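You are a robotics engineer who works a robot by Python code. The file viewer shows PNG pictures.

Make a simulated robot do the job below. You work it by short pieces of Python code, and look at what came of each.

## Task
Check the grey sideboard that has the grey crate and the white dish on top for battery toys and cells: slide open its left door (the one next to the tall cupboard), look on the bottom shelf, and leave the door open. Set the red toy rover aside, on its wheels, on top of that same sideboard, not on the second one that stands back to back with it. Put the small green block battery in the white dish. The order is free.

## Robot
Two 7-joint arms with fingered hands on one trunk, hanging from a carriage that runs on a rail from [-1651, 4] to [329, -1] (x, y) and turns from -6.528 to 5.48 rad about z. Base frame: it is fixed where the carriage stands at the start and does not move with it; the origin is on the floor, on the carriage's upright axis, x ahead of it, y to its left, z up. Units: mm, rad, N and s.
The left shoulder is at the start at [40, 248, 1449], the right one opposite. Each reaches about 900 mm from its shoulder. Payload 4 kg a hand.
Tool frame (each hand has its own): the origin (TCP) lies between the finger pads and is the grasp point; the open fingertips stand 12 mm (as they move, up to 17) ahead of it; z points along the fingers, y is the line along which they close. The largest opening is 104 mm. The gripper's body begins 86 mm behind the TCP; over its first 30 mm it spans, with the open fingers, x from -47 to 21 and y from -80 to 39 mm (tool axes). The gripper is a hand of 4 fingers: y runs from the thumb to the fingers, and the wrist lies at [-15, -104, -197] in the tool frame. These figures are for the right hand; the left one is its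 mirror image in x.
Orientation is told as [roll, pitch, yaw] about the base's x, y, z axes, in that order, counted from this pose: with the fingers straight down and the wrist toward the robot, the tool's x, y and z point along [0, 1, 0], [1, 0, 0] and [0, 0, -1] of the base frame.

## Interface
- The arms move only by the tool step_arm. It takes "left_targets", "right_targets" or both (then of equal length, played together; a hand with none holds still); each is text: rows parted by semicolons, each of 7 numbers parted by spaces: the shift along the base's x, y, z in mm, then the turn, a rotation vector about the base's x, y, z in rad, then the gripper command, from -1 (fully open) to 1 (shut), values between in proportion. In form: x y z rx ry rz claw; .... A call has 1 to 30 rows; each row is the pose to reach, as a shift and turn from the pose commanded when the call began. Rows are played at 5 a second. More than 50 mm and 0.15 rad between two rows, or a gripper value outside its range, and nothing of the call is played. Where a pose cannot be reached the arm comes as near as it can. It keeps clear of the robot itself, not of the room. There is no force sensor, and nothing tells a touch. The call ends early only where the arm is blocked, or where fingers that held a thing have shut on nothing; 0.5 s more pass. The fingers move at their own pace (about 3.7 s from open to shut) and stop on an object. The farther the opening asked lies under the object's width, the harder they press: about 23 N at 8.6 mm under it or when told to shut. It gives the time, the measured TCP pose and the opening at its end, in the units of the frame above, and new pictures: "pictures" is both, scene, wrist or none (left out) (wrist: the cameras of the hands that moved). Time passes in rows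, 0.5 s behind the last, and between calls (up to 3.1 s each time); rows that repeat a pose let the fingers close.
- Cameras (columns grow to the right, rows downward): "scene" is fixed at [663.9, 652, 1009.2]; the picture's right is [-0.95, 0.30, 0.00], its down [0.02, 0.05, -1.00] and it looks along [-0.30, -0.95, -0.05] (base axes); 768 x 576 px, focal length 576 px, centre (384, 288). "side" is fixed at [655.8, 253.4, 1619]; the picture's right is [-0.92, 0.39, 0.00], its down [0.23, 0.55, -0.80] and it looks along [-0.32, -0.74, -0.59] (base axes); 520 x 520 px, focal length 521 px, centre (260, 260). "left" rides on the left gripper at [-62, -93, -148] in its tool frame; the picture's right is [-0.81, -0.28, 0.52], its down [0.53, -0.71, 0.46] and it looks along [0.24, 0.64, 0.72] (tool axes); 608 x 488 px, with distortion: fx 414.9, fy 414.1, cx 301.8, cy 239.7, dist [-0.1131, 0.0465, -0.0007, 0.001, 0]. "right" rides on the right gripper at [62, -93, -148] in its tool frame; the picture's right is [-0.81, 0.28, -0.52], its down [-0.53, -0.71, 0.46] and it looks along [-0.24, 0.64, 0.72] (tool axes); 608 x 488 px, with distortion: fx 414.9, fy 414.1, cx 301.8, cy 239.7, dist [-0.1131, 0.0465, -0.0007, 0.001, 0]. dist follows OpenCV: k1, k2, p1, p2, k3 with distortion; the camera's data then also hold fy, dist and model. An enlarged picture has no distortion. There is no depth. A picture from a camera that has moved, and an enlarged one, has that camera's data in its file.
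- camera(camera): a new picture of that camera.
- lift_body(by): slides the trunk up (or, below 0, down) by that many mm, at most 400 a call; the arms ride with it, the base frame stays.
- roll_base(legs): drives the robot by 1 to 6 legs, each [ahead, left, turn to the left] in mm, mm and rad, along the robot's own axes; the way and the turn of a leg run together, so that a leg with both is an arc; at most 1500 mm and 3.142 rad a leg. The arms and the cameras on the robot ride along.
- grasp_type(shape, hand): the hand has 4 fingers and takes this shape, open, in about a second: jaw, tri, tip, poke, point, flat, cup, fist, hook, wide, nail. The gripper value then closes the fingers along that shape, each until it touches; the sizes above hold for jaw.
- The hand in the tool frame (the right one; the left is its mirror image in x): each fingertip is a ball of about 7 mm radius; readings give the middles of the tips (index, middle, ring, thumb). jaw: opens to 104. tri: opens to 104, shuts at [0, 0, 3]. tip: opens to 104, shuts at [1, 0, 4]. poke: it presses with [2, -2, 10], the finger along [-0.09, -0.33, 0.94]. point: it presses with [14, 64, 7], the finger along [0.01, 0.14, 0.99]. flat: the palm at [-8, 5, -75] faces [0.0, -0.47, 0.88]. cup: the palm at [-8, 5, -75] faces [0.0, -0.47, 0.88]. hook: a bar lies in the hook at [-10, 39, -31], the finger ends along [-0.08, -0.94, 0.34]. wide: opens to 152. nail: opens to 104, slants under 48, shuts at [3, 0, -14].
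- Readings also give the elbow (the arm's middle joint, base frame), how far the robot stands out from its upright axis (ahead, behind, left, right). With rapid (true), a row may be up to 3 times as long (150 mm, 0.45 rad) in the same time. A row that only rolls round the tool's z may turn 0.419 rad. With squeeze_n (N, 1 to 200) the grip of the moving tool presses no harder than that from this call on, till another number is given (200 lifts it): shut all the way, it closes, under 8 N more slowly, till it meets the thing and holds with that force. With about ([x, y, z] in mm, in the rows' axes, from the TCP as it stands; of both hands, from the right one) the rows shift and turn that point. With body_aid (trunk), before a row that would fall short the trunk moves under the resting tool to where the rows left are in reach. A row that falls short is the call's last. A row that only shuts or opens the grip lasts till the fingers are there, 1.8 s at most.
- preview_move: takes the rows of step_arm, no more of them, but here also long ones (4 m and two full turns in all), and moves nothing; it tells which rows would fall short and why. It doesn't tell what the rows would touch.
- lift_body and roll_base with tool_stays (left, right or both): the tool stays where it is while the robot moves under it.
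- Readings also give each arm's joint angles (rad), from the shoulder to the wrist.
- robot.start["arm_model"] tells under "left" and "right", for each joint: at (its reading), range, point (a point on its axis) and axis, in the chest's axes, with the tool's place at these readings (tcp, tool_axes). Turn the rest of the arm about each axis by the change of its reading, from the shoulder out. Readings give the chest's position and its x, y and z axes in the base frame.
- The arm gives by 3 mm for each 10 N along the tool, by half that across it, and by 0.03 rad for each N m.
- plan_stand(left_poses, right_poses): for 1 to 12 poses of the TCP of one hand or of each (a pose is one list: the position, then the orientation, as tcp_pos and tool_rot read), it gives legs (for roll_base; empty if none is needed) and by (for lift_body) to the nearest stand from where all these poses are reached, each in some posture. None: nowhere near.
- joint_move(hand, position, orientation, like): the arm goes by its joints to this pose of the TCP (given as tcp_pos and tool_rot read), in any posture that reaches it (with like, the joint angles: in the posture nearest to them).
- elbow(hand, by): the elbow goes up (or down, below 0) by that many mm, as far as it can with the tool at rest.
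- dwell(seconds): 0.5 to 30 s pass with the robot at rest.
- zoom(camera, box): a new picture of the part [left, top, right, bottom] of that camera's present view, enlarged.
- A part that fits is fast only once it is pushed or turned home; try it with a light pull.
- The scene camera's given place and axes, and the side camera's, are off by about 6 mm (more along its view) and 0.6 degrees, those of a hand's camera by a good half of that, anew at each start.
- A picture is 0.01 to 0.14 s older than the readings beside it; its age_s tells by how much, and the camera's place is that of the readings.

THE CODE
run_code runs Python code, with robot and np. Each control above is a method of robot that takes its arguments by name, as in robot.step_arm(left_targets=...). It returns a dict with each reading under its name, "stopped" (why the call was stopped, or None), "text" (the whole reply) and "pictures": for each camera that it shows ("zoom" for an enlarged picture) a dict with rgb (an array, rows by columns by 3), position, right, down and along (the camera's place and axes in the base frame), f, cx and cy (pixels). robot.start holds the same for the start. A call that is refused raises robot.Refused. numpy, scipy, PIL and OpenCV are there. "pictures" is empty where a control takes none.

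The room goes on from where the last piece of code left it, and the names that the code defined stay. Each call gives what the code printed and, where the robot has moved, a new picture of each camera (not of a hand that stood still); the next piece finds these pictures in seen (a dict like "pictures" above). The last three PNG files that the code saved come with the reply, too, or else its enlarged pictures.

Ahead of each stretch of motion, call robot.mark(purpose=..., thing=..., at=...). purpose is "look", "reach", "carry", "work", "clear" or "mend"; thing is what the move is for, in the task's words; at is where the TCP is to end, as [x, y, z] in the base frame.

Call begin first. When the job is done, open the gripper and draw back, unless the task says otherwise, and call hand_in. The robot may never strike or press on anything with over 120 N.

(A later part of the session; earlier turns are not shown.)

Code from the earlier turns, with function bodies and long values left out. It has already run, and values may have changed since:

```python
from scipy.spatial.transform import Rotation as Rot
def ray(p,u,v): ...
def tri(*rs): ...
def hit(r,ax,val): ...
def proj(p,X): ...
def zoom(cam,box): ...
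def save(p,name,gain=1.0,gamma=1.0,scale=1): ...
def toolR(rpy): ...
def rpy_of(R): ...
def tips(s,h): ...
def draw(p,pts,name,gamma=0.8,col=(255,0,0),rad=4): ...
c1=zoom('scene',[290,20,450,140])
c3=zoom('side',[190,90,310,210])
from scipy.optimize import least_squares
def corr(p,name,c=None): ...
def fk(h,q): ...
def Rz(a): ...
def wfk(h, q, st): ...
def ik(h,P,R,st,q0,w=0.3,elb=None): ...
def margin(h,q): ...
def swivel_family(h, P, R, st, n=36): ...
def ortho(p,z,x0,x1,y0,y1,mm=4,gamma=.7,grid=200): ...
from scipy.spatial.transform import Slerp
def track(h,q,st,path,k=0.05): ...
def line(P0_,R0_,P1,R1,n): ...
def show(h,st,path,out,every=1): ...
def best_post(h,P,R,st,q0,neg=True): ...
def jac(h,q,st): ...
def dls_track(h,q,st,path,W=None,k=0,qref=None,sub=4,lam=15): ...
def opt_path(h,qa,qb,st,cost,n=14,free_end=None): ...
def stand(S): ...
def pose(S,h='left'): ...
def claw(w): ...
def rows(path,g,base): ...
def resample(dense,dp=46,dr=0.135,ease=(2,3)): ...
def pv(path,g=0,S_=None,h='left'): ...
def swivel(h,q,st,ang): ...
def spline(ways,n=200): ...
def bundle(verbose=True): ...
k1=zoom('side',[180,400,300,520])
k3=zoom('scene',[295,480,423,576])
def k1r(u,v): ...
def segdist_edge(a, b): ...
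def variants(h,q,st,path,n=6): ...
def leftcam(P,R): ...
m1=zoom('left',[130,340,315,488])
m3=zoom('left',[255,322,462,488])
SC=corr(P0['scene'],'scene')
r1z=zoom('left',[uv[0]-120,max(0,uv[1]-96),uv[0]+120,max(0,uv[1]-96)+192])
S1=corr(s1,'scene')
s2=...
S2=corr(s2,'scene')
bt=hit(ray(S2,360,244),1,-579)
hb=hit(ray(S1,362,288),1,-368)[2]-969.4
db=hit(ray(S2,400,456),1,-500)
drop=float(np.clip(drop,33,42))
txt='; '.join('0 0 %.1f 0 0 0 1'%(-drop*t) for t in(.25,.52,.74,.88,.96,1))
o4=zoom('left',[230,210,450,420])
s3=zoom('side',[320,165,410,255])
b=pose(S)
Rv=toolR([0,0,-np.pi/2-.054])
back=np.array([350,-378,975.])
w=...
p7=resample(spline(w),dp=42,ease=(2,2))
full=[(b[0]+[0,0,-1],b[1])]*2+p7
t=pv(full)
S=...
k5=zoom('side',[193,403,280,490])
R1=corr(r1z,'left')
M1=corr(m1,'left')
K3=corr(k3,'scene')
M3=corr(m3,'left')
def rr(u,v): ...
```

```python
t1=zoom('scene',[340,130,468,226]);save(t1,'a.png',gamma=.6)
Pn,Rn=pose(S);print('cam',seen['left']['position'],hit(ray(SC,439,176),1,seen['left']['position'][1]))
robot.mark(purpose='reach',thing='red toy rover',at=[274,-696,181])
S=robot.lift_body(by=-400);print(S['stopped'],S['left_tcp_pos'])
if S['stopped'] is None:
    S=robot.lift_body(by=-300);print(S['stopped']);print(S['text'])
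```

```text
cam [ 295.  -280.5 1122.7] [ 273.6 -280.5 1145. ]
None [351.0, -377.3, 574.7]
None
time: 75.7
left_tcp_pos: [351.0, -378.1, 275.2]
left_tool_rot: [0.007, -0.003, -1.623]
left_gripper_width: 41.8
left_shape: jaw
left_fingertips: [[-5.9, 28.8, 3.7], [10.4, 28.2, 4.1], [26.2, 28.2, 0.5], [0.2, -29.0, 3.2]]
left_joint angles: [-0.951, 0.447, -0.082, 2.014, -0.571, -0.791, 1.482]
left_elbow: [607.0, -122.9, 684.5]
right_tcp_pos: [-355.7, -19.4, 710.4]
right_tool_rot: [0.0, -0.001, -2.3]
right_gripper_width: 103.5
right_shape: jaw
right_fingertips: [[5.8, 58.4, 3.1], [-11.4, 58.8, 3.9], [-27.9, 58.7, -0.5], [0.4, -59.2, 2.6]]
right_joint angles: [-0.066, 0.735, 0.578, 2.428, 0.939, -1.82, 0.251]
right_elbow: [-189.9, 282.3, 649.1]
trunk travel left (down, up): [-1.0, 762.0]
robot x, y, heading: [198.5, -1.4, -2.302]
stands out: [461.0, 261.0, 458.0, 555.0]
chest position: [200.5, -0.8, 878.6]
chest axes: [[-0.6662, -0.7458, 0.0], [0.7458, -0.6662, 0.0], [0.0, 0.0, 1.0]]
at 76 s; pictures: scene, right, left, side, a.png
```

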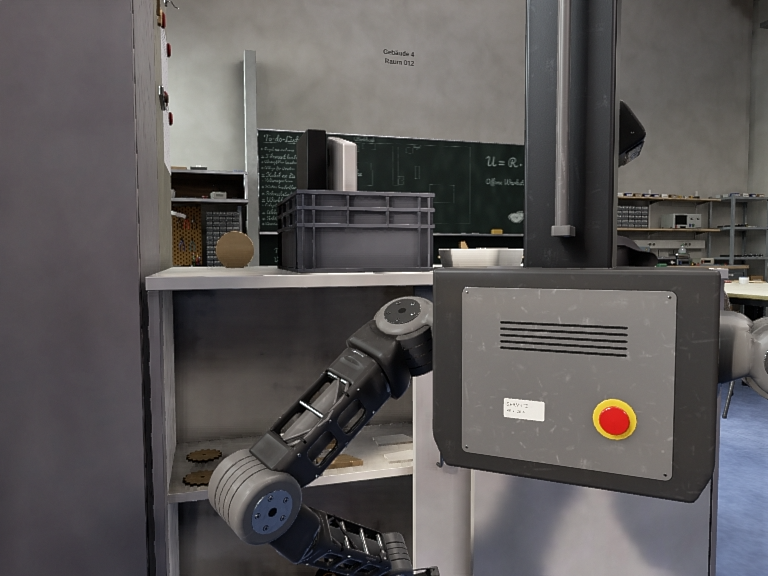

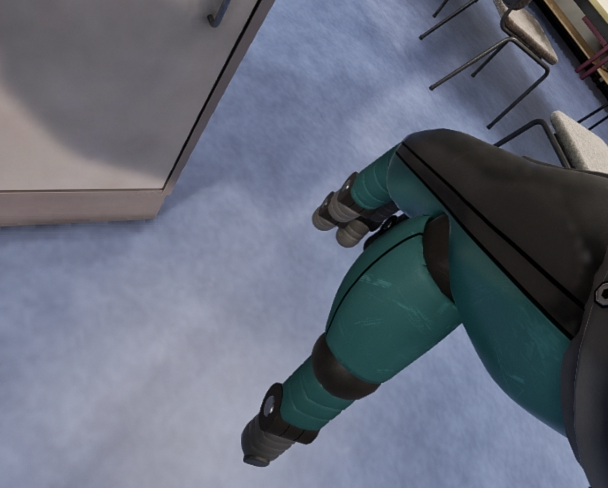

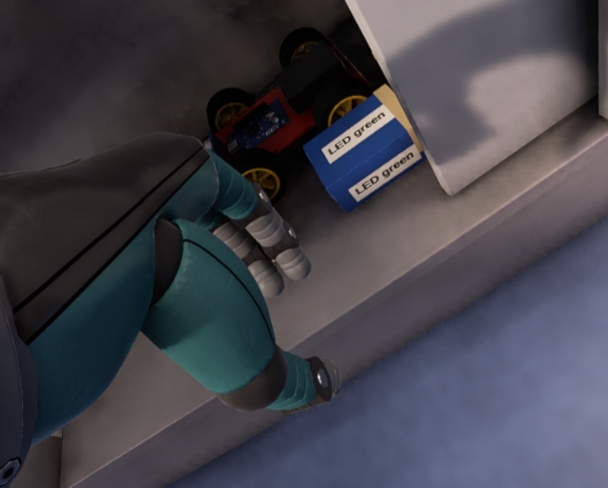

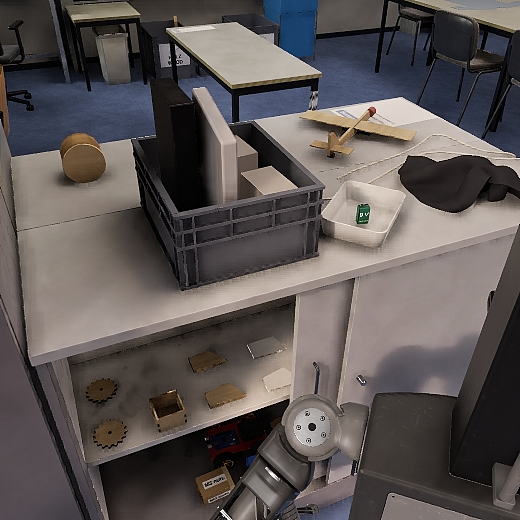

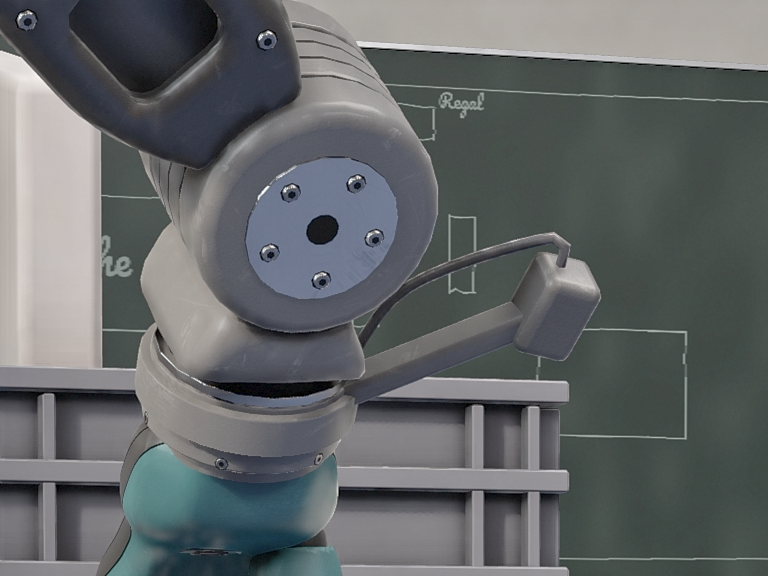

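```python
P8=dict(seen);u1=zoom('left',[190,15,420,199]);save(u1,'a.png',gamma=.45,scale=1.5)
st=stand(S);q=np.array(S['left_joint angles']);b=pose(S)
def clear(q,st):
    p,R,pts,ax=wfk('left',q,st);cam=p+R@np.array([-70,-100,-160.])
    return 'fore',segdist_edge(pts[4],pts[5]),'elbow',segdist_edge(pts[3],pts[3])[0],'cam',segdist_edge(cam,cam)[1]
yawR=-np.pi/2-.054;Rv=toolR([0,0,yawR]);Rt=toolR([0,-.12,yawR])
Pm=np.array([368,-625,232.])
qm=dls_track('left',q,st,line(*b,Pm,Rt,8))[-1][0]
Gr=np.array([274,-696,181.])
nx=resample(spline([(Pm,Rt),(np.array([315,-680,226.]),Rt),(np.array([277,-695.5,218.]),toolR([0,-.06,yawR]))]),dp=25)+line([274,-696,210],toolR([0,-.04,yawR]),Gr,Rv,2)
for ang in(0,-.3,-.6,-.8):
    qs=swivel('left',qm,st,ang);print(ang,qs.round(2),wfk('left',qs,st)[2][3].round(),clear(qs,st))
    o=dls_track('left',qs,st,nx)
    for i in(-6,-3,-1):print('     ',nx[i][0].round(),o[i][0].round(2),clear(o[i][0],st))
qg=swivel('left',qm,st,-.7)
for t in np.linspace(0,1,7):
    qq=q+(qg-q)*t;print(wfk('left',qq,st)[0].round(),clear(qq,st))
```

```text
0 [-0.41  0.66 -0.09  1.41 -0.27 -0.54  1.38] [ 555. -272.  630.] ('fore', (94, 147), 'elbow', 267, 'cam', 61)
      [ 307. -684.  224.] [-0.1   0.63 -0.23  1.19 -0.18 -0.55  1.27] ('fore', (65, 102), 'elbow', 214, 'cam', 60)
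      [ 277. -696.  218.] [ 0.03  0.6  -0.31  1.09 -0.08 -0.58  1.19] ('fore', (53, 91), 'elbow', 195, 'cam', 78)
      [ 274. -696.  181.] [ 0.16  0.54 -0.37  0.85 -0.01 -0.48  1.12] ('fore', (60, 92), 'elbow', 180, 'cam', 88)
-0.3 [-0.4   0.46  0.13  1.41 -0.18 -0.49  1.01] [ 526. -231.  601.] ('fore', (101, 147), 'elbow', 299, 'cam', 61)
      [ 307. -684.  224.] [-0.12  0.46  0.02  1.19 -0.16 -0.52  0.96] ('fore', (78, 102), 'elbow', 239, 'cam', 60)
      [ 277. -696.  218.] [-0.    0.45 -0.04  1.09 -0.11 -0.56  0.92] ('fore', (68, 87), 'elbow', 217, 'cam', 78)
      [ 274. -696.  181.] [ 0.13  0.43 -0.09  0.85 -0.06 -0.48  0.87] ('fore', (75, 87), 'elbow', 196, 'cam', 88)
-0.6 [-0.35  0.26  0.33  1.41 -0.06 -0.47  0.61] [ 483. -199.  577.] ('fore', (105, 147), 'elbow', 326, 'cam', 61)
      [ 307. -684.  224.] [-0.09  0.27  0.28  1.19 -0.13 -0.5   0.6 ] ('fore', (87, 100), 'elbow', 265, 'cam', 60)
      [ 277. -696.  218.] [ 0.02  0.26  0.24  1.09 -0.13 -0.54  0.59] ('fore', (79, 79), 'elbow', 241, 'cam', 78)
      [ 274. -696.  181.] [ 0.14  0.28  0.21  0.85 -0.1  -0.46  0.57] ('fore', (86, 78), 'elbow', 213, 'cam', 88)
-0.8 [-0.3   0.14  0.47  1.41  0.03 -0.47  0.33] [ 449. -185.  565.] ('fore', (106, 147), 'elbow', 340, 'cam', 61)
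      [ 307. -684.  224.] [-0.04  0.15  0.45  1.19 -0.09 -0.48  0.35] ('fore', (90, 96), 'elbow', 277, 'cam', 60)
      [ 277. -696.  218.] [ 0.06  0.14  0.44  1.09 -0.14 -0.53  0.35] ('fore', (82, 72), 'elbow', 253, 'cam', 78)
      [ 274. -696.  181.] [ 0.17  0.18  0.43  0.85 -0.13 -0.45  0.35] ('fore', (90, 70), 'elbow', 222, 'cam', 88)
[ 351. -379.  275.] ('fore', (253, 247), 'elbow', 426, 'cam', 216)
[ 357. -429.  261.] ('fore', (212, 210), 'elbow', 411, 'cam', 172)
[ 363. -477.  252.] ('fore', (175, 179), 'elbow', 396, 'cam', 131)
[ 368. -521.  245.] ('fore', (144, 159), 'elbow', 381, 'cam', 97)
[ 371. -560.  240.] ('fore', (121, 148), 'elbow', 366, 'cam', 72)
[ 371. -595.  236.] ('fore', (108, 146), 'elbow', 350, 'cam', 62)
[ 368. -625.  232.] ('fore', (105, 147), 'elbow', 334, 'cam', 61)
at 76 s; pictures: a.png
```

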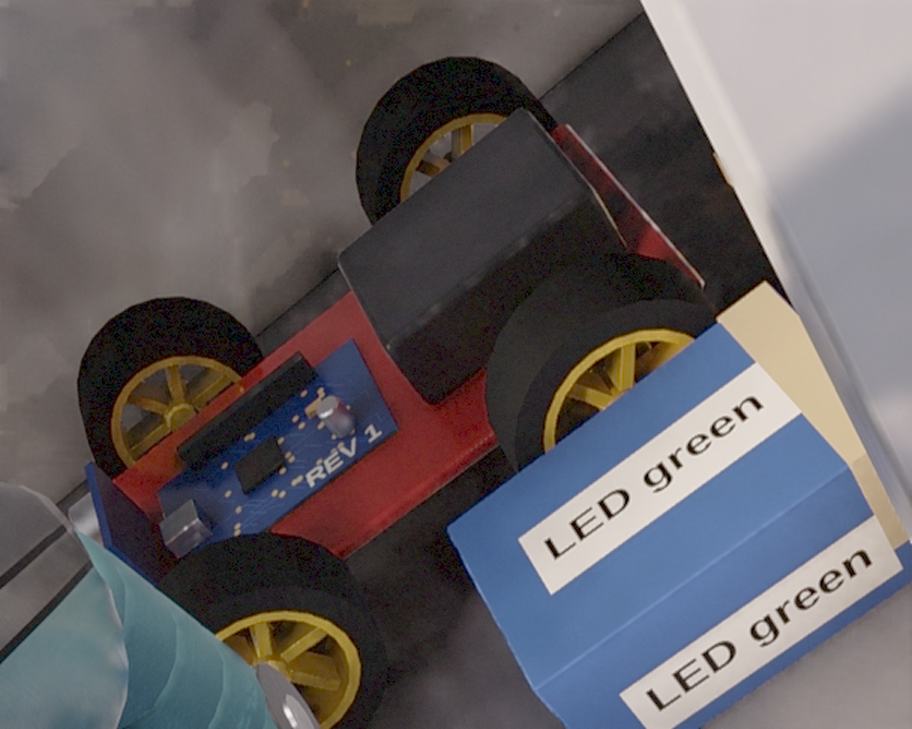

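```python
qg=swivel('left',qm,st,-.62)
robot.mark(purpose='reach',thing='red toy rover',at=Gr.tolist())
try:
    S=robot.joint_move(hand='left',position=Pm.tolist(),orientation=[0,-.12,yawR],like=qg.tolist());print(S['stopped']);print(S['text'][:330])
    print(clear(np.array(S['left_joint angles']),stand(S)))
    c=robot.camera(camera='left')['pictures']['left'];uv=proj(corr(c,'left'),[[280,-696,180]])[0];print(uv)
    u2=zoom('left',[uv[0]-125,uv[1]-100,uv[0]+125,uv[1]+100]);save(u2,'a.png',gamma=.45,scale=1.5)
except robot.Refused as ex:print('refused',ex)
```

```text
None
time: 77.6
left_tcp_pos: [367.5, -623.8, 232.2]
left_tool_rot: [0.003, -0.12, -1.623]
left_gripper_width: 41.8
left_shape: jaw
left_fingertips: [[-5.7, 28.1, 3.8], [10.4, 28.2, 4.1], [26.2, 28.2, 0.5], [0.2, -29.0, 3.2]]
left_joint angles: [-0.342, 0.244, 0.354, 1.41, -0.051, -0.468, 0.567]
left_elbow: [475.7, -197.4, 575.5]
rig
('fore', (105, 146), 'elbow', 328, 'cam', 61)
[430.33107906 187.03467079]
at 78 s; pictures: scene, left, side, a.png
```

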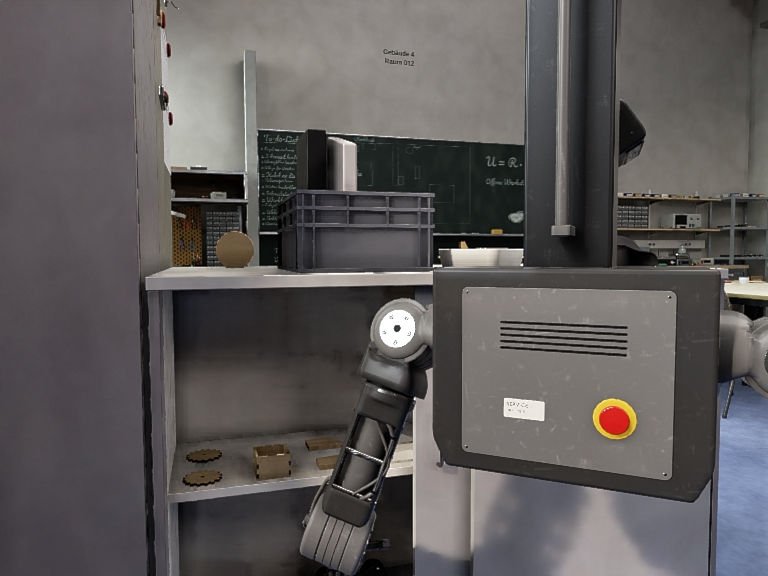

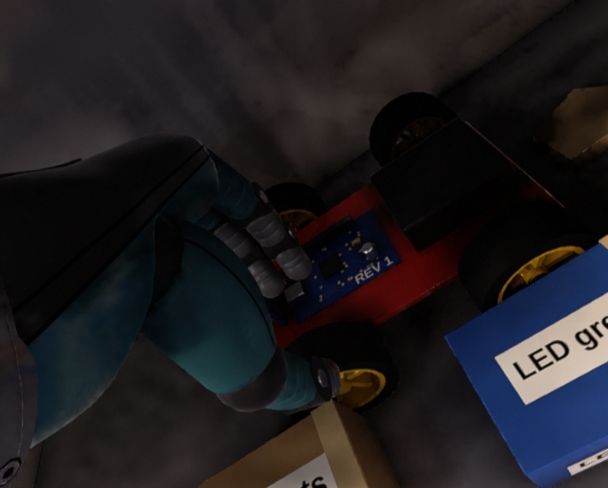

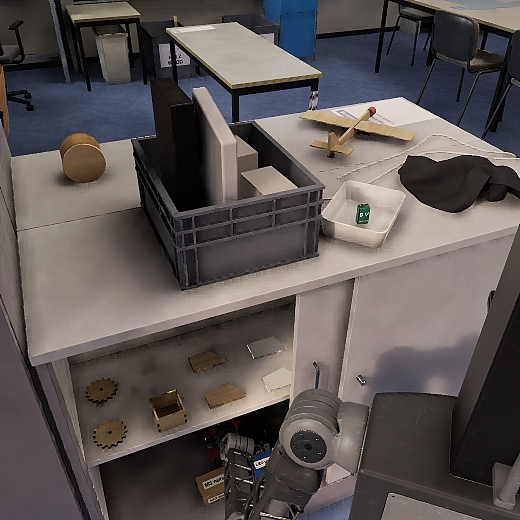

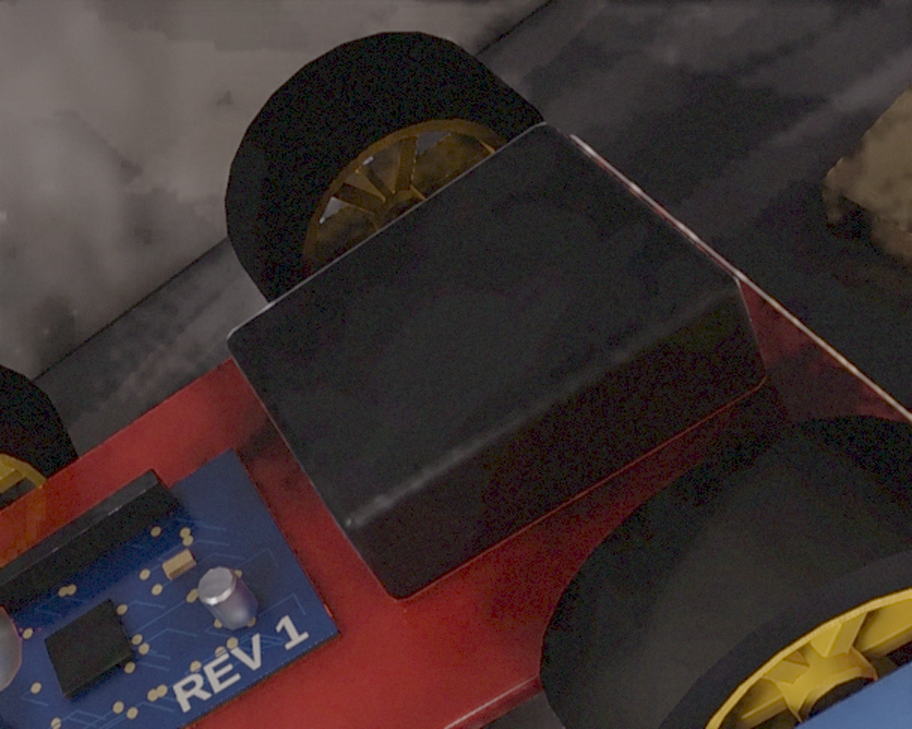

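```python
U2=corr(u2,'left');U1=corr(u1,'left')
def ur(u,v):return ray(U2,u/1.5,v/1.5)
def ur1(u,v):return ray(U1,u/1.5,v/1.5)
print('pcb',tri(ur(340,632),ur1(397,430),k1r(519,374)),tri(ur(232,448),ur1(353,338),k1r(472,252)))
print('far front top',tri(ur(224,338),ur1(335,258),k1r(497,201)),'far rear',tri(ur(545,120),ur1(522,106),k1r(676,148)))
for z in(192,):
    B=np.array([hit(ur(*uv),2,z) for uv in[(224,338),(545,120),(740,281),(348,527)]]);print(B.tolist(),B.mean(0))
print([hit(ur(*uv),2,166.5) for uv in[(398,604),(770,378),(490,705),(100,437)]])
```

```text
pcb (array([ 320.6, -671.8,  165. ]), [0.9, 1.6, 0.8]) (array([ 317.8, -727.4,  164.8]), [0.4, 1.2, 0.8])
far front top (array([ 306.9, -728.5,  188.3]), [0.5, 1.5, 1.0]) far rear (array([ 237.9, -723.6,  189.4]), [0.8, 1.9, 2.6])
[[306.5, -724.3, 192.0], [239.6, -720.8, 192.0], [242.1, -663.7, 192.0], [308.6, -667.1, 192.0]] [ 274.2   -693.975  192.   ]
[array([ 309.1, -669.4,  166.5]), array([ 241.4, -666. ,  166.5]), array([ 306.8, -642.6,  166.5]), array([ 339.7, -753.6,  166.5])]
at 78 s; pictures: none, as the robot has not moved
```

```python
b=pose(S);st=stand(S);Gr=np.array([275,-695.5,179.])
pre=np.array([275,-695.5,211.]);Rp=toolR([0,-.05,yawR])
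p8=resample(spline([b,(np.array([322,-678,228.]),Rt),(np.array([285,-694,220.]),toolR([0,-.08,yawR])),(pre,Rp)]),dp=24,ease=(1,3))
t=pv(p8+[(Gr,Rv)]);print(t,[p.round().tolist() for p,R in p8])
if t.startswith('every'):
    S=robot.step_arm(left_targets=rows(p8,claw(70),b));print(S['stopped']);print(S['text'][:330])
    print(clear(np.array(S['left_joint angles']),stand(S)))
    u3=zoom('left',[190,180,490,420]);Tn=tips(S,'left')
    draw(corr(u3,'left'),np.vstack([Tn,Tn*[1,1,0]+[0,0,190],B*[1,1,0]+[0,-1.5,190]]),'a.png',gamma=.45)
```

```text
every row is in reach [[362.0, -633.0, 232.0], [350.0, -650.0, 230.0], [336.0, -666.0, 229.0], [320.0, -679.0, 228.0], [301.0, -689.0, 226.0], [287.0, -694.0, 221.0], [279.0, -695.0, 215.0], [275.0, -696.0, 211.0]]
rows 8 max step [21.134  0.023]
None
time: 79.6
left_tcp_pos: [276.6, -696.9, 210.3]
left_tool_rot: [-0.004, -0.048, -1.626]
left_gripper_width: 68.3
left_shape: jaw
left_fingertips: [[-5.4, 41.8, 4.0], [10.9, 42.5, 3.4], [26.3, 42.7, -0.3], [-0.1, -43.0, 3.7]]
left_joint angles: [0.051, 0.251, 0.269, 1.035, -0.117, -0.518, 0.543]
left_elbow: [396.0, -287.1, 565.4]
('fore', (80, 79), 'elbow', 236, 'cam', 82)
at 80 s; pictures: scene, left, side, a.png
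```

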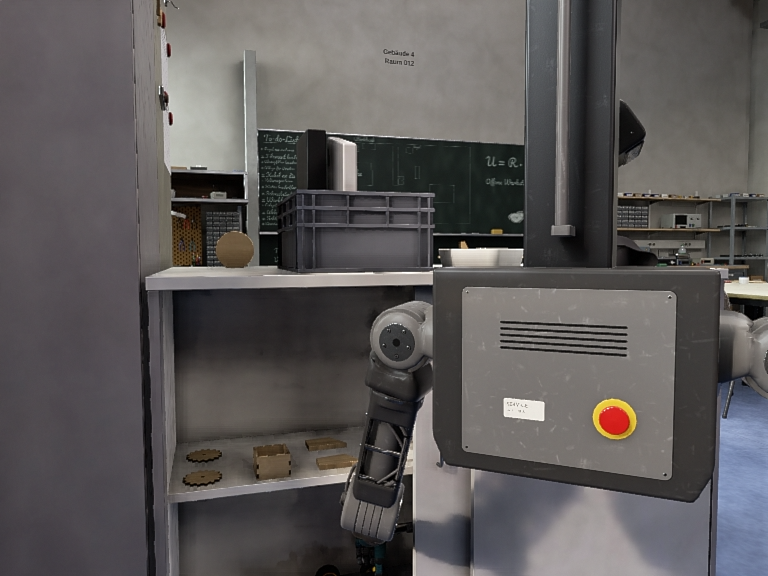

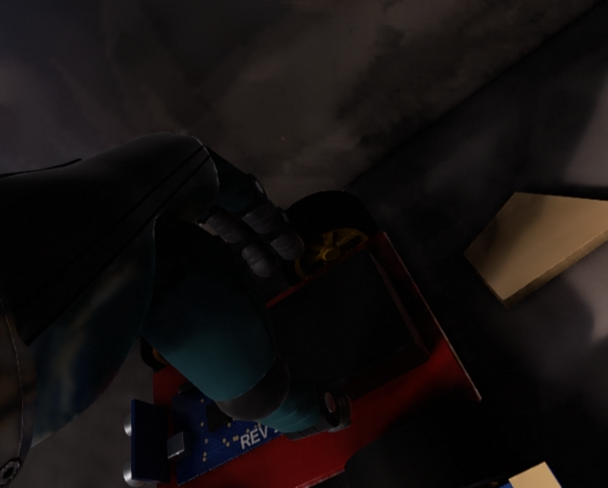

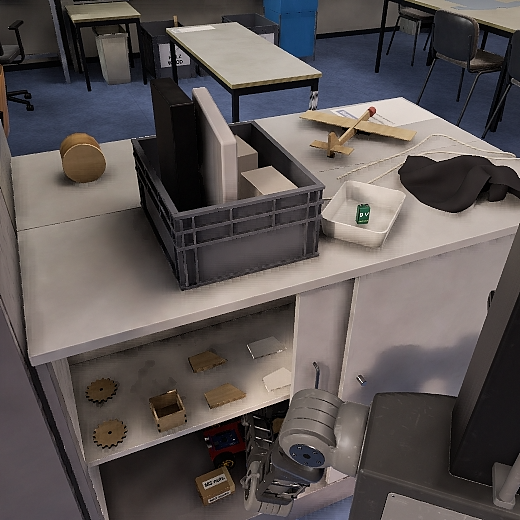

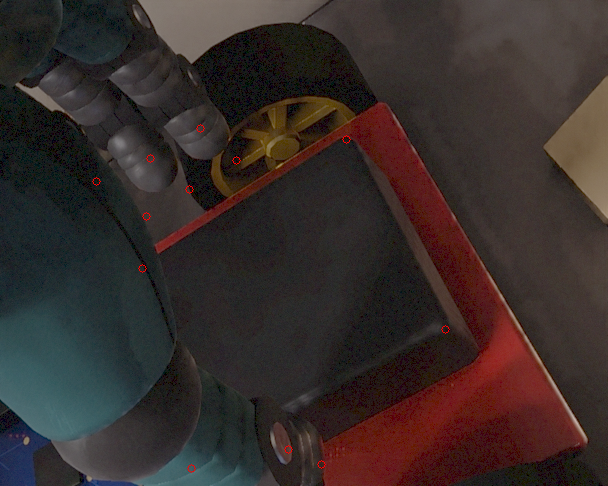

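```python
b=pose(S)
sl=Slerp([0,1],Rot.from_matrix([b[1],Rv]))
p9=[(b[0]+(Gr-b[0])*t,sl(min(1,t*1.3)).as_matrix()) for t in(.25,.55,.8,.94,1)]
S=robot.step_arm(left_targets=rows(p9,claw(70),b));print(S['stopped']);print(S['text'][:330])
u4=zoom('left',[190,180,490,420])
if S['stopped'] is None and np.linalg.norm(pose(S)[0]-Gr)<3:
    S=robot.step_arm(left_targets='0 0 0 0 0 0 1',squeeze_n=200);print(S['stopped']);print(S['text'][:330])
u5=zoom('left',[190,180,490,420]);save(np.hstack([u4['rgb'],u5['rgb']]),'a.png',gamma=.45)
```

```text
rows 5 max step [9.412 0.019]
None
time: 81.1
left_tcp_pos: [274.5, -694.1, 178.2]
left_tool_rot: [0.004, -0.006, -1.626]
left_gripper_width: 67.9
left_shape: jaw
left_fingertips: [[-5.4, 41.8, 4.0], [10.9, 40.3, 3.8], [26.3, 42.7, -0.3], [-0.1, -43.0, 3.7]]
left_joint angles: [0.145, 0.258, 0.255, 0.833, -0.127, -0.447, 0.541]
left_elbow: [376.3, -312.2, 572.3]

None
time: 82.4
left_tcp_pos: [273.8, -694.6, 177.8]
left_tool_rot: [0.004, -0.006, -1.628]
left_gripper_width: 51.7
left_shape: jaw
left_fingertips: [[-6.6, 35.6, 3.4], [11.1, 37.4, 4.3], [27.3, 37.1, -0.4], [-0.1, -33.0, 2.7]]
left_joint angles: [0.147, 0.26, 0.251, 0.829, -0.122, -0.447, 0.536]
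left_elbow: [375.2, -309.3, 571.8]
r
at 82 s; pictures: scene, left, side, a.png
```

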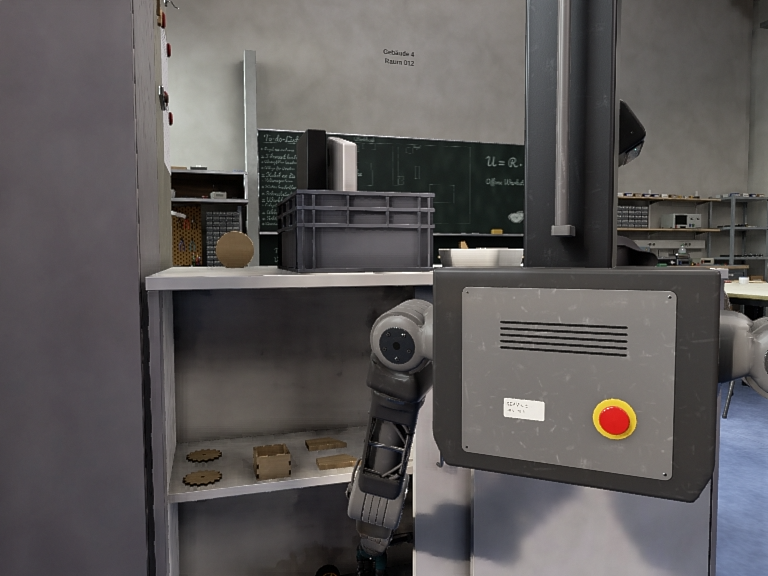

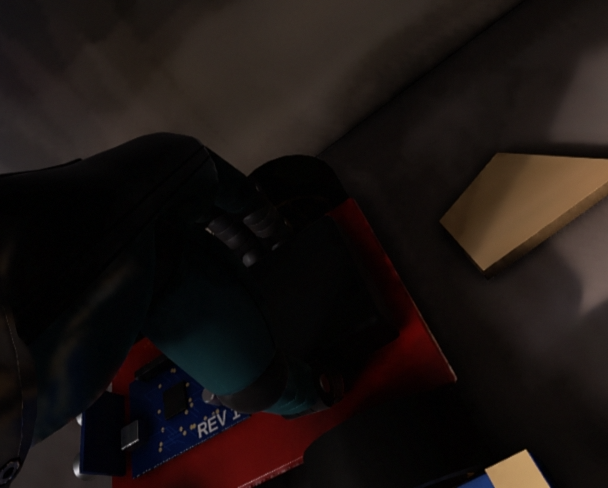

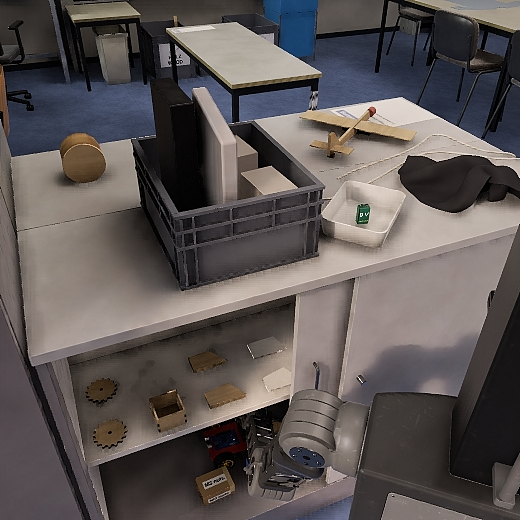

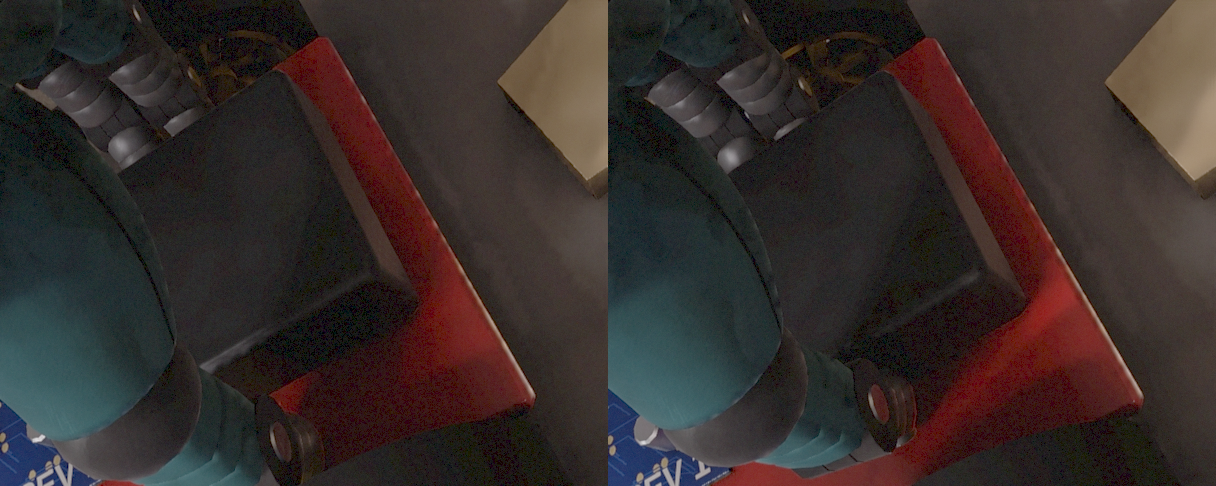

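```python
ref=robot.camera(camera='left')['pictures']['left'];refz=zoom('left',[60,320,270,488])
b=pose(S);grasp_pose=b
p10=[(b[0]+np.array([2,-4,30])*t,toolR([0,-.006-.07*t,yawR])) for t in(.1,.3,.58,.84,1)]
robot.mark(purpose='carry',thing='red toy rover',at=[582,-580,1017])
S=robot.step_arm(left_targets=rows(p10,1,b));print(S['stopped']);print(S['text'][:330])
u6=zoom('left',[190,180,490,420]);z6=zoom('left',[60,320,270,488])
save(np.vstack([np.hstack([u5['rgb'],u6['rgb']]),np.hstack([refz['rgb'],z6['rgb']])]),'a.png',gamma=.45)
print(clear(np.array(S['left_joint angles']),stand(S)))
```

```text
rows 5 max step [8.493 0.02 ]
None
time: 84.6
left_tcp_pos: [276.7, -700.4, 209.1]
left_tool_rot: [-0.003, -0.074, -1.622]
left_gripper_width: 49.8
left_shape: jaw
left_fingertips: [[-6.6, 35.6, 3.4], [10.6, 36.1, 4.2], [27.8, 35.6, -0.2], [-1.2, -33.5, 3.5]]
left_joint angles: [0.058, 0.241, 0.284, 1.016, -0.154, -0.483, 0.56]
left_elbow: [389.2, -288.6, 565.9]

('fore', (83, 78), 'elbow', 238, 'cam', 81)
at 85 s; pictures: scene, left, side, a.png
```

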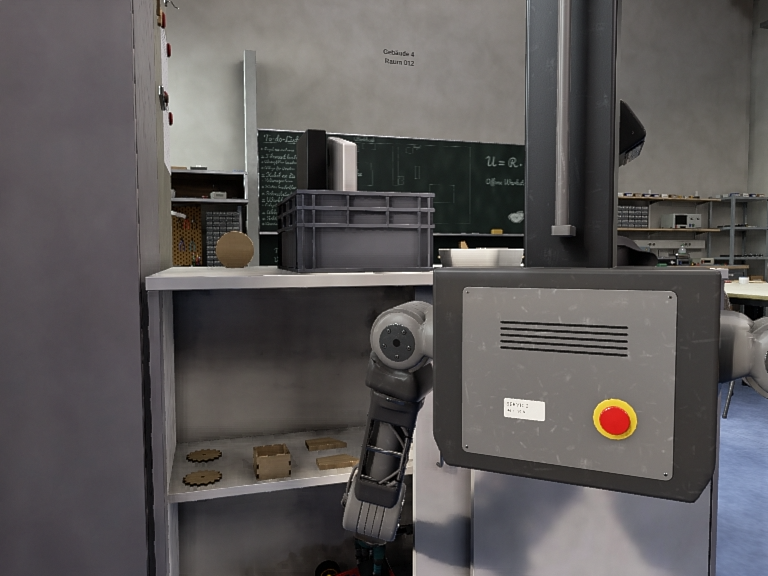

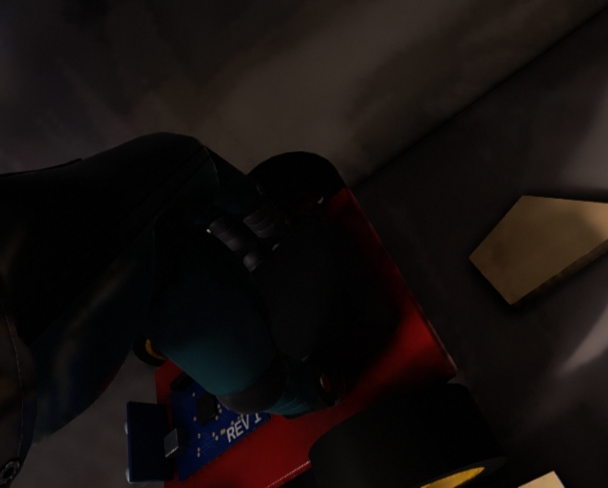

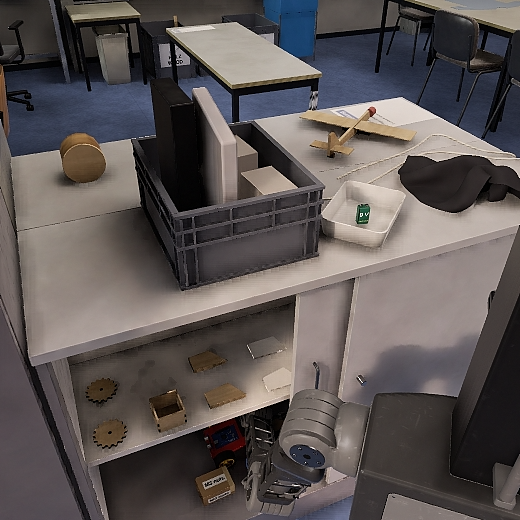

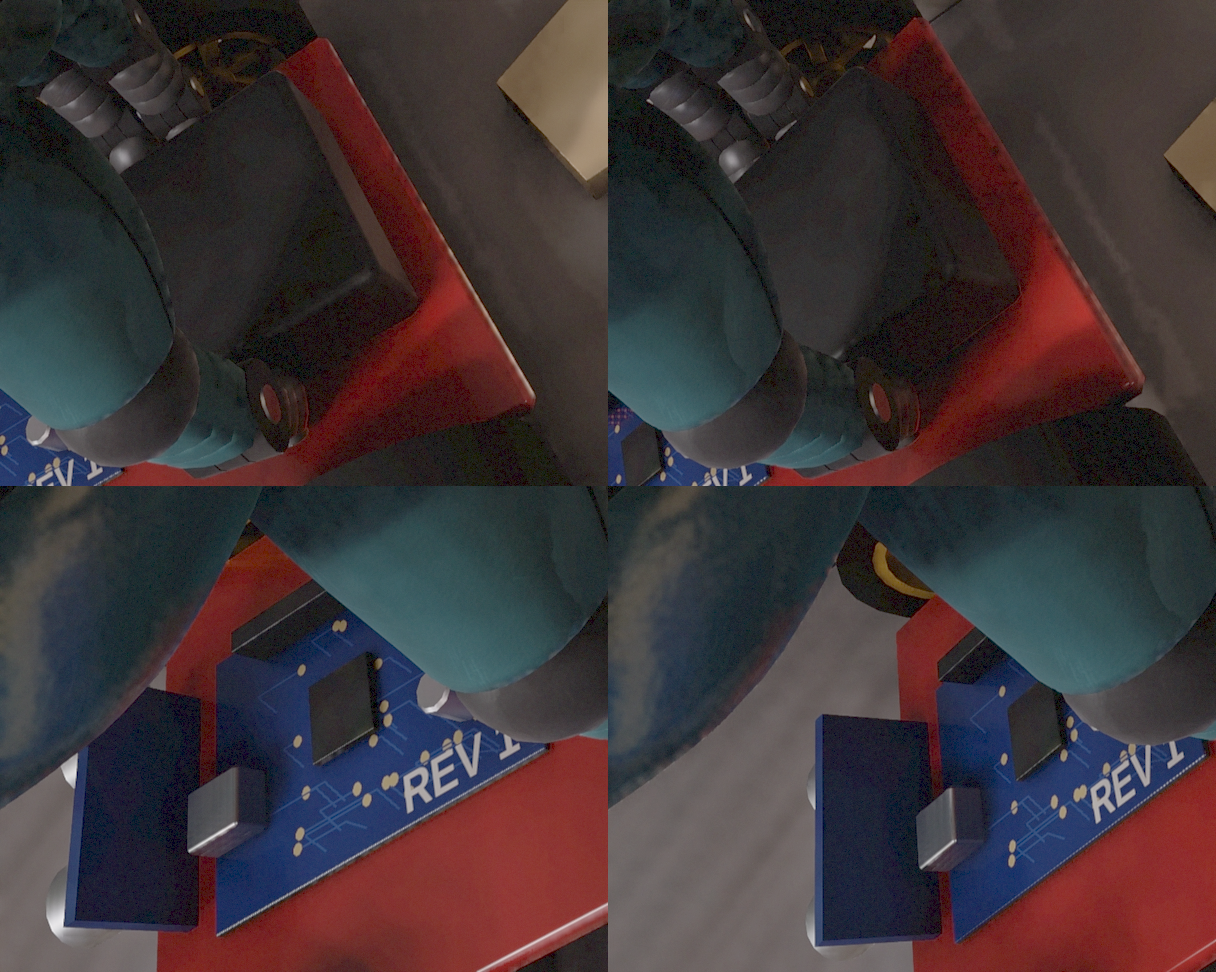

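```python
Z6=corr(z6,'left');U6=corr(u6,'left');U5=corr(u5,'left');RZ=corr(refz,'left')
pairs=[(U5,(325,38),U6,(916-608,17),165),(U5,(535,403),U6,(1143-608,385),165),(RZ,(218,936-486),Z6,(955-608,942-486),166),(RZ,(549,744-486),Z6,(1207-608,754-486),166),(RZ,(216,663-486),Z6,(936-608,688-486),166),(RZ,(301,670-486),Z6,(1002-608,692-486),166)]
X0=np.array([hit(ray(a,*ua),2,z) for a,ua,b_,ub,z in pairs]);c0=np.array([274,-695,175.])
def res(x):
    X=(X0-c0)@Rot.from_rotvec(x[3:]).as_matrix().T+c0+x[:3]
    return np.concatenate([proj(p[2],Xi)[0]-p[3] for p,Xi in zip(pairs,X)])
sol=least_squares(res,np.array([0,0,30,0,.2,0]));print(sol.x.round(3),sol.fun.round(1))
hubs=np.array([[387,-631,163],[380,-771,163],[268,-624,163],[260,-765,163.]])
print(((hubs-c0)@Rot.from_rotvec(sol.x[3:]).as_matrix().T+c0+sol.x[:3]).round(1))
# finger slant at full opening
C1=corr(c1,'scene');C3=corr(c3,'side')
for n,a,b_ in[('idx pip',(231,314),(162,238)),('idx dip',(207,378),(137,309)),('idx tip',(178,438),(117,347)),('th dip',(468,385),(425,234)),('th tip',(478,447),(425,277))]:print(n,hit(ray(C1,*a),1,-392))
st=stand(S);q=np.array(S['left_joint angles'])
def RB(t): return Rz(-.054)@Rot.from_euler('x',-t).as_matrix()@toolR([0,0,-np.pi])
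for t in(.4,.5,.6):
    R=RB(t);print(t,'tips z',(np.array([[-6,42,4],[11,42,4],[27.5,42,0],[0,-42,3]])@R.T).round(1).tolist())
    for P,tt in(([273,-693,181],t),([273,-693,212],t),([275,-697,255],t+.15)):
        P=np.array(P,float);o=dls_track('left',q,st,line(*pose(S),P,RB(tt),14));qq=o[-1][0]
        print('   ',P,qq.round(2),round(o[-1][1],1),wfk('left',qq,st)[2][[3,5]].round().tolist(),clear(qq,st),'axis6',wfk('left',qq,st)[3][5].round(2))
```

```text
[ 3.52  -4.029 29.653 -0.058  0.235  0.016] [ 2.5 -1.3 -2.3  1.1  1.6  2.   1.  -1.8 -1.5  0.6 -0.8 -0.8]
[[ 383.2 -634.9  163.1]
 [ 379.5 -774.7  172.6]
 [ 267.3 -628.9  190.4]
 [ 262.7 -769.7  200.2]]
idx pip [ 427.3 -392.  1319. ]
idx dip [ 436.9 -392.  1294.2]
idx tip [ 448.4 -392.  1270.8]
th dip [ 332.2 -392.  1299.2]
th tip [ 328.2 -392.  1275.4]
0.4 tips z [[-41.7, 6.2, -6.0], [-42.6, -9.4, 0.6], [-43.3, -23.0, 10.7], [41.9, -3.4, -2.8]]
    [ 273. -693.  181.] [ 0.54  0.67 -1.52  0.38  0.21  0.59  0.4 ] 0.1 [[397.0, -419.0, 647.0], [381.0, -636.0, 369.0]] ('fore', (0, 162), 'elbow', 151, 'cam', 153) axis6 [ 0.35  0.74 -0.57]
    [ 273. -693.  212.] [ 0.58  0.88 -1.57  0.74  0.28  0.44  0.35] 0.0 [[447.0, -443.0, 688.0], [381.0, -636.0, 400.0]] ('fore', (0, 183), 'elbow', 171, 'cam', 153) axis6 [ 0.32  0.77 -0.56]
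    [ 275. -697.  255.] [ 0.31  1.03 -1.11  1.07  0.16  0.24  0.17] 0.1 [[508.0, -424.0, 702.0], [384.0, -612.0, 431.0]] ('fore', (0, 178), 'elbow', 193, 'cam', 150) axis6 [ 0.18  0.78 -0.6 ]
0.5 tips z [[-41.8, 5.6, -6.4], [-42.6, -9.3, 1.8], [-43.2, -21.8, 13.2], [41.9, -3.7, -2.6]]
    [ 273. -693.  181.] [ 0.41  0.71 -1.18  0.52  0.04  0.49  0.26] 0.1 [[424.0, -409.0, 643.0], [382.0, -617.0, 361.0]] ('fore', (14, 169), 'elbow', 156, 'cam', 148) axis6 [ 0.24  0.76 -0.6 ]
    [ 273. -693.  212.] [ 0.39  0.88 -1.22  0.81  0.13  0.36  0.24] 0.0 [[468.0, -422.0, 674.0], [382.0, -617.0, 392.0]] ('fore', (0, 178), 'elbow', 170, 'cam', 148) axis6 [ 0.23  0.77 -0.59]
    [ 275. -697.  255.] [ 0.09  0.95 -0.76  1.09 -0.03  0.2   0.12] 0.1 [[519.0, -393.0, 678.0], [385.0, -595.0, 421.0]] ('fore', (4, 169), 'elbow', 191, 'cam', 147) axis6 [ 0.13  0.74 -0.66]
0.6 tips z [[-41.8, 5.0, -6.7], [-42.6, -9.1, 2.9], [-43.2, -20.4, 15.5], [41.8, -4.0, -2.5]]
    [ 273. -693.  181.] [ 0.28  0.68 -0.84  0.58 -0.14  0.44  0.14] 0.1 [[437.0, -388.0, 630.0], [383.0, -600.0, 352.0]] ('fore', (40, 165), 'elbow', 164, 'cam', 145) axis6 [ 0.15  0.76 -0.63]
    [ 273. -693.  212.] [ 0.21  0.83 -0.88  0.85 -0.05  0.31  0.15] 0.0 [[480.0, -396.0, 654.0], [383.0, -600.0, 383.0]] ('fore', (19, 169), 'elbow', 173, 'cam', 145) axis6 [ 0.16  0.76 -0.63]
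    [ 275. -697.  255.] [-0.05  0.84 -0.48  1.1  -0.24  0.2   0.08] 0.0 [[521.0, -360.0, 651.0], [386.0, -579.0, 410.0]] ('fore', (33, 162), 'elbow', 199, 'cam', 146) axis6 [ 0.1   0.69 -0.71]
at 85 s; pictures: none, as the robot has not moved
```

```python
for t in(.45,.55,.65):
    P=np.array([273,-693,214.]);R=RB(t)
    q1_,e=ik('left',P,R,st,np.array([0.1,.3,.3,.85,-1.3,-.6,0.2]),w=3);q1_=dls_track('left',q1_,st,[(P,R)])[0][0]
    for ang in(-.3,0,.3):
        qs=swivel('left',q1_,st,ang);print(t,ang,qs.round(2),wfk('left',qs,st)[2][3].round(),clear(qs,st))
        seq=[(np.array([273,-693,181.]),R),(np.array([275,-697,215.]),RB(t+.05)),(np.array([278,-697,252.]),RB(t+.12)),(np.array([340,-610,256.]),RB(t+.1)),(np.array([380,-325,260.]),R)]
        a=(P,R);qq=qs
        for nxt in seq:
            o=dls_track('left',qq,st,line(*a,*nxt,8));qq=o[-1][0];a=nxt
            if ang==0:print('       ',nxt[0],qq.round(2),round(o[-1][1],1),clear(qq,st))
print('A')
for P in([313,-697,215],[313,-697,160]):
    qq=dls_track('left',q,st,line(*pose(S),P,Rv,8))[-1][0];print(P,qq.round(2),clear(qq,st))
```

```text
0.45 -0.3 [ 0.1   0.5   0.1   0.79 -1.64  0.7   0.97] [ 437. -343.  601.] ('fore', (49, 164), 'elbow', 191, 'cam', 150)
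0.45 0 [ 0.1   0.62 -0.18  0.79 -1.34  0.59  0.96] [ 457. -360.  617.] ('fore', (35, 172), 'elbow', 182, 'cam', 150)
        [ 273. -693.  181.] [ 0.27  0.51 -0.12  0.46 -1.28  0.66  0.68] 0.1 ('fore', (46, 158), 'elbow', 165, 'cam', 150)
        [ 275. -697.  215.] [ 0.08  0.6  -0.15  0.8  -1.32  0.57  0.89] 0.0 ('fore', (41, 172), 'elbow', 185, 'cam', 152)
        [ 278. -697.  252.] [-0.06  0.69 -0.14  1.06 -1.36  0.47  1.02] 0.0 ('fore', (29, 176), 'elbow', 203, 'cam', 152)
        [ 340. -610.  256.] [-0.47  0.72  0.02  1.36 -1.27  0.4   0.99] 0.0 ('fore', (66, 207), 'elbow', 271, 'cam', 205)
        [ 380. -325.  260.] [-1.11  0.35  0.14  1.84 -1.27  0.29  0.7 ] 0.1 ('fore', (275, 334), 'elbow', 480, 'cam', 377)
0.45 0.3 [ 0.15  0.73 -0.49  0.79 -1.    0.49  0.88] [ 468. -380.  636.] ('fore', (19, 177), 'elbow', 173, 'cam', 150)
0.55 -0.3 [ 0.04  0.47  0.13  0.85 -1.58  0.63  0.86] [ 442. -327.  594.] ('fore', (64, 162), 'elbow', 204, 'cam', 147)
0.55 0 [ 0.04  0.6  -0.14  0.85 -1.28  0.51  0.82] [ 463. -345.  611.] ('fore', (51, 168), 'elbow', 192, 'cam', 147)
        [ 273. -693.  181.] [ 0.19  0.5  -0.07  0.55 -1.22  0.59  0.56] 0.1 ('fore', (65, 158), 'elbow', 177, 'cam', 147)
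        [ 275. -697.  215.] [ 0.03  0.57 -0.1   0.85 -1.25  0.5   0.73] 0.0 ('fore', (58, 168), 'elbow', 196, 'cam', 149)
        [ 278. -697.  252.] [-0.11  0.64 -0.09  1.08 -1.28  0.4   0.84] 0.0 ('fore', (46, 169), 'elbow', 214, 'cam', 150)
        [ 340. -610.  256.] [-0.49  0.65  0.07  1.37 -1.2   0.36  0.79] 0.0 ('fore', (85, 207), 'elbow', 286, 'cam', 206)
        [ 380. -325.  260.] [-1.1   0.2   0.2   1.81 -1.19  0.35  0.44] 0.1 ('fore', (294, 348), 'elbow', 511, 'cam', 386)
0.55 0.3 [ 0.09  0.72 -0.44  0.85 -0.89  0.41  0.7 ] [ 476. -368.  630.] ('fore', (35, 172), 'elbow', 181, 'cam', 147)
0.65 -0.3 [ 0.01  0.42  0.2   0.87 -1.53  0.58  0.69] [ 439. -310.  586.] ('fore', (81, 157), 'elbow', 218, 'cam', 144)
0.65 0 [-0.    0.55 -0.07  0.87 -1.21  0.46  0.64] [ 463. -329.  602.] ('fore', (70, 162), 'elbow', 205, 'cam', 144)
        [ 273. -693.  181.] [ 0.14  0.46  0.01  0.59 -1.16  0.56  0.38] 0.0 ('fore', (83, 155), 'elbow', 188, 'cam', 144)
        [ 275. -697.  215.] [-0.01  0.52 -0.02  0.86 -1.19  0.47  0.54] 0.0 ('fore', (77, 162), 'elbow', 209, 'cam', 146)
        [ 278. -697.  252.] [-0.14  0.57 -0.01  1.09 -1.2   0.38  0.62] 0.0 ('fore', (66, 163), 'elbow', 227, 'cam', 148)
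        [ 340. -610.  256.] [-0.5   0.54  0.15  1.37 -1.14  0.36  0.57] 0.0 ('fore', (106, 208), 'elbow', 304, 'cam', 208)
        [ 380. -325.  260.] [-1.08  0.07  0.26  1.78 -1.11  0.43  0.2 ] 0.1 ('fore', (314, 361), 'elbow', 535, 'cam', 393)
0.65 0.3 [ 0.03  0.68 -0.36  0.87 -0.8   0.36  0.48] [ 479. -352.  621.] ('fore', (54, 165), 'elbow', 190, 'cam', 144)
A
[313, -697, 215] [ 0.01  0.33  0.25  1.06  0.05 -0.56  0.47] ('fore', (69, 114), 'elbow', 233, 'cam', 90)
[313, -697, 160] [ 0.17  0.33  0.22  0.68 -0.01 -0.33  0.48] ('fore', (89, 109), 'elbow', 200, 'cam', 90)
at 85 s; pictures: none, as the robot has not moved
```

```python
b=pose(S);dn=np.array([272.5,-699,178.6])
sl=Slerp([0,1],Rot.from_matrix([b[1],Rv]))
p11=[(b[0]+(dn-b[0])*t,sl(t).as_matrix()) for t in(.15,.42,.7,.9,1)]
robot.mark(purpose='mend',thing='red toy rover',at=[313,-700,215])
S=robot.step_arm(left_targets=rows(p11+[p11[-1]],[1]*5+[claw(69)],b));print(S['stopped']);print(S['text'][:330])
u7=zoom('left',[190,180,490,420]);save(u7,'a.png',gamma=.45)
```

```text
rows 6 max step [8.629 0.021]
None
time: 87.4
left_tcp_pos: [272.1, -696.9, 179.6]
left_tool_rot: [-0.001, 0.002, -1.621]
left_gripper_width: 68.9
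left_shape: jaw
left_fingertips: [[-5.5, 41.3, 4.5], [11.5, 40.8, 3.6], [26.8, 42.7, 0.5], [-0.7, -42.2, 3.0]]
left_joint angles: [0.159, 0.262, 0.255, 0.819, -0.115, -0.45, 0.531]
left_elbow: [375.2, -315.6, 576.5]
ri
at 87 s; pictures: scene, left, side, a.png
```

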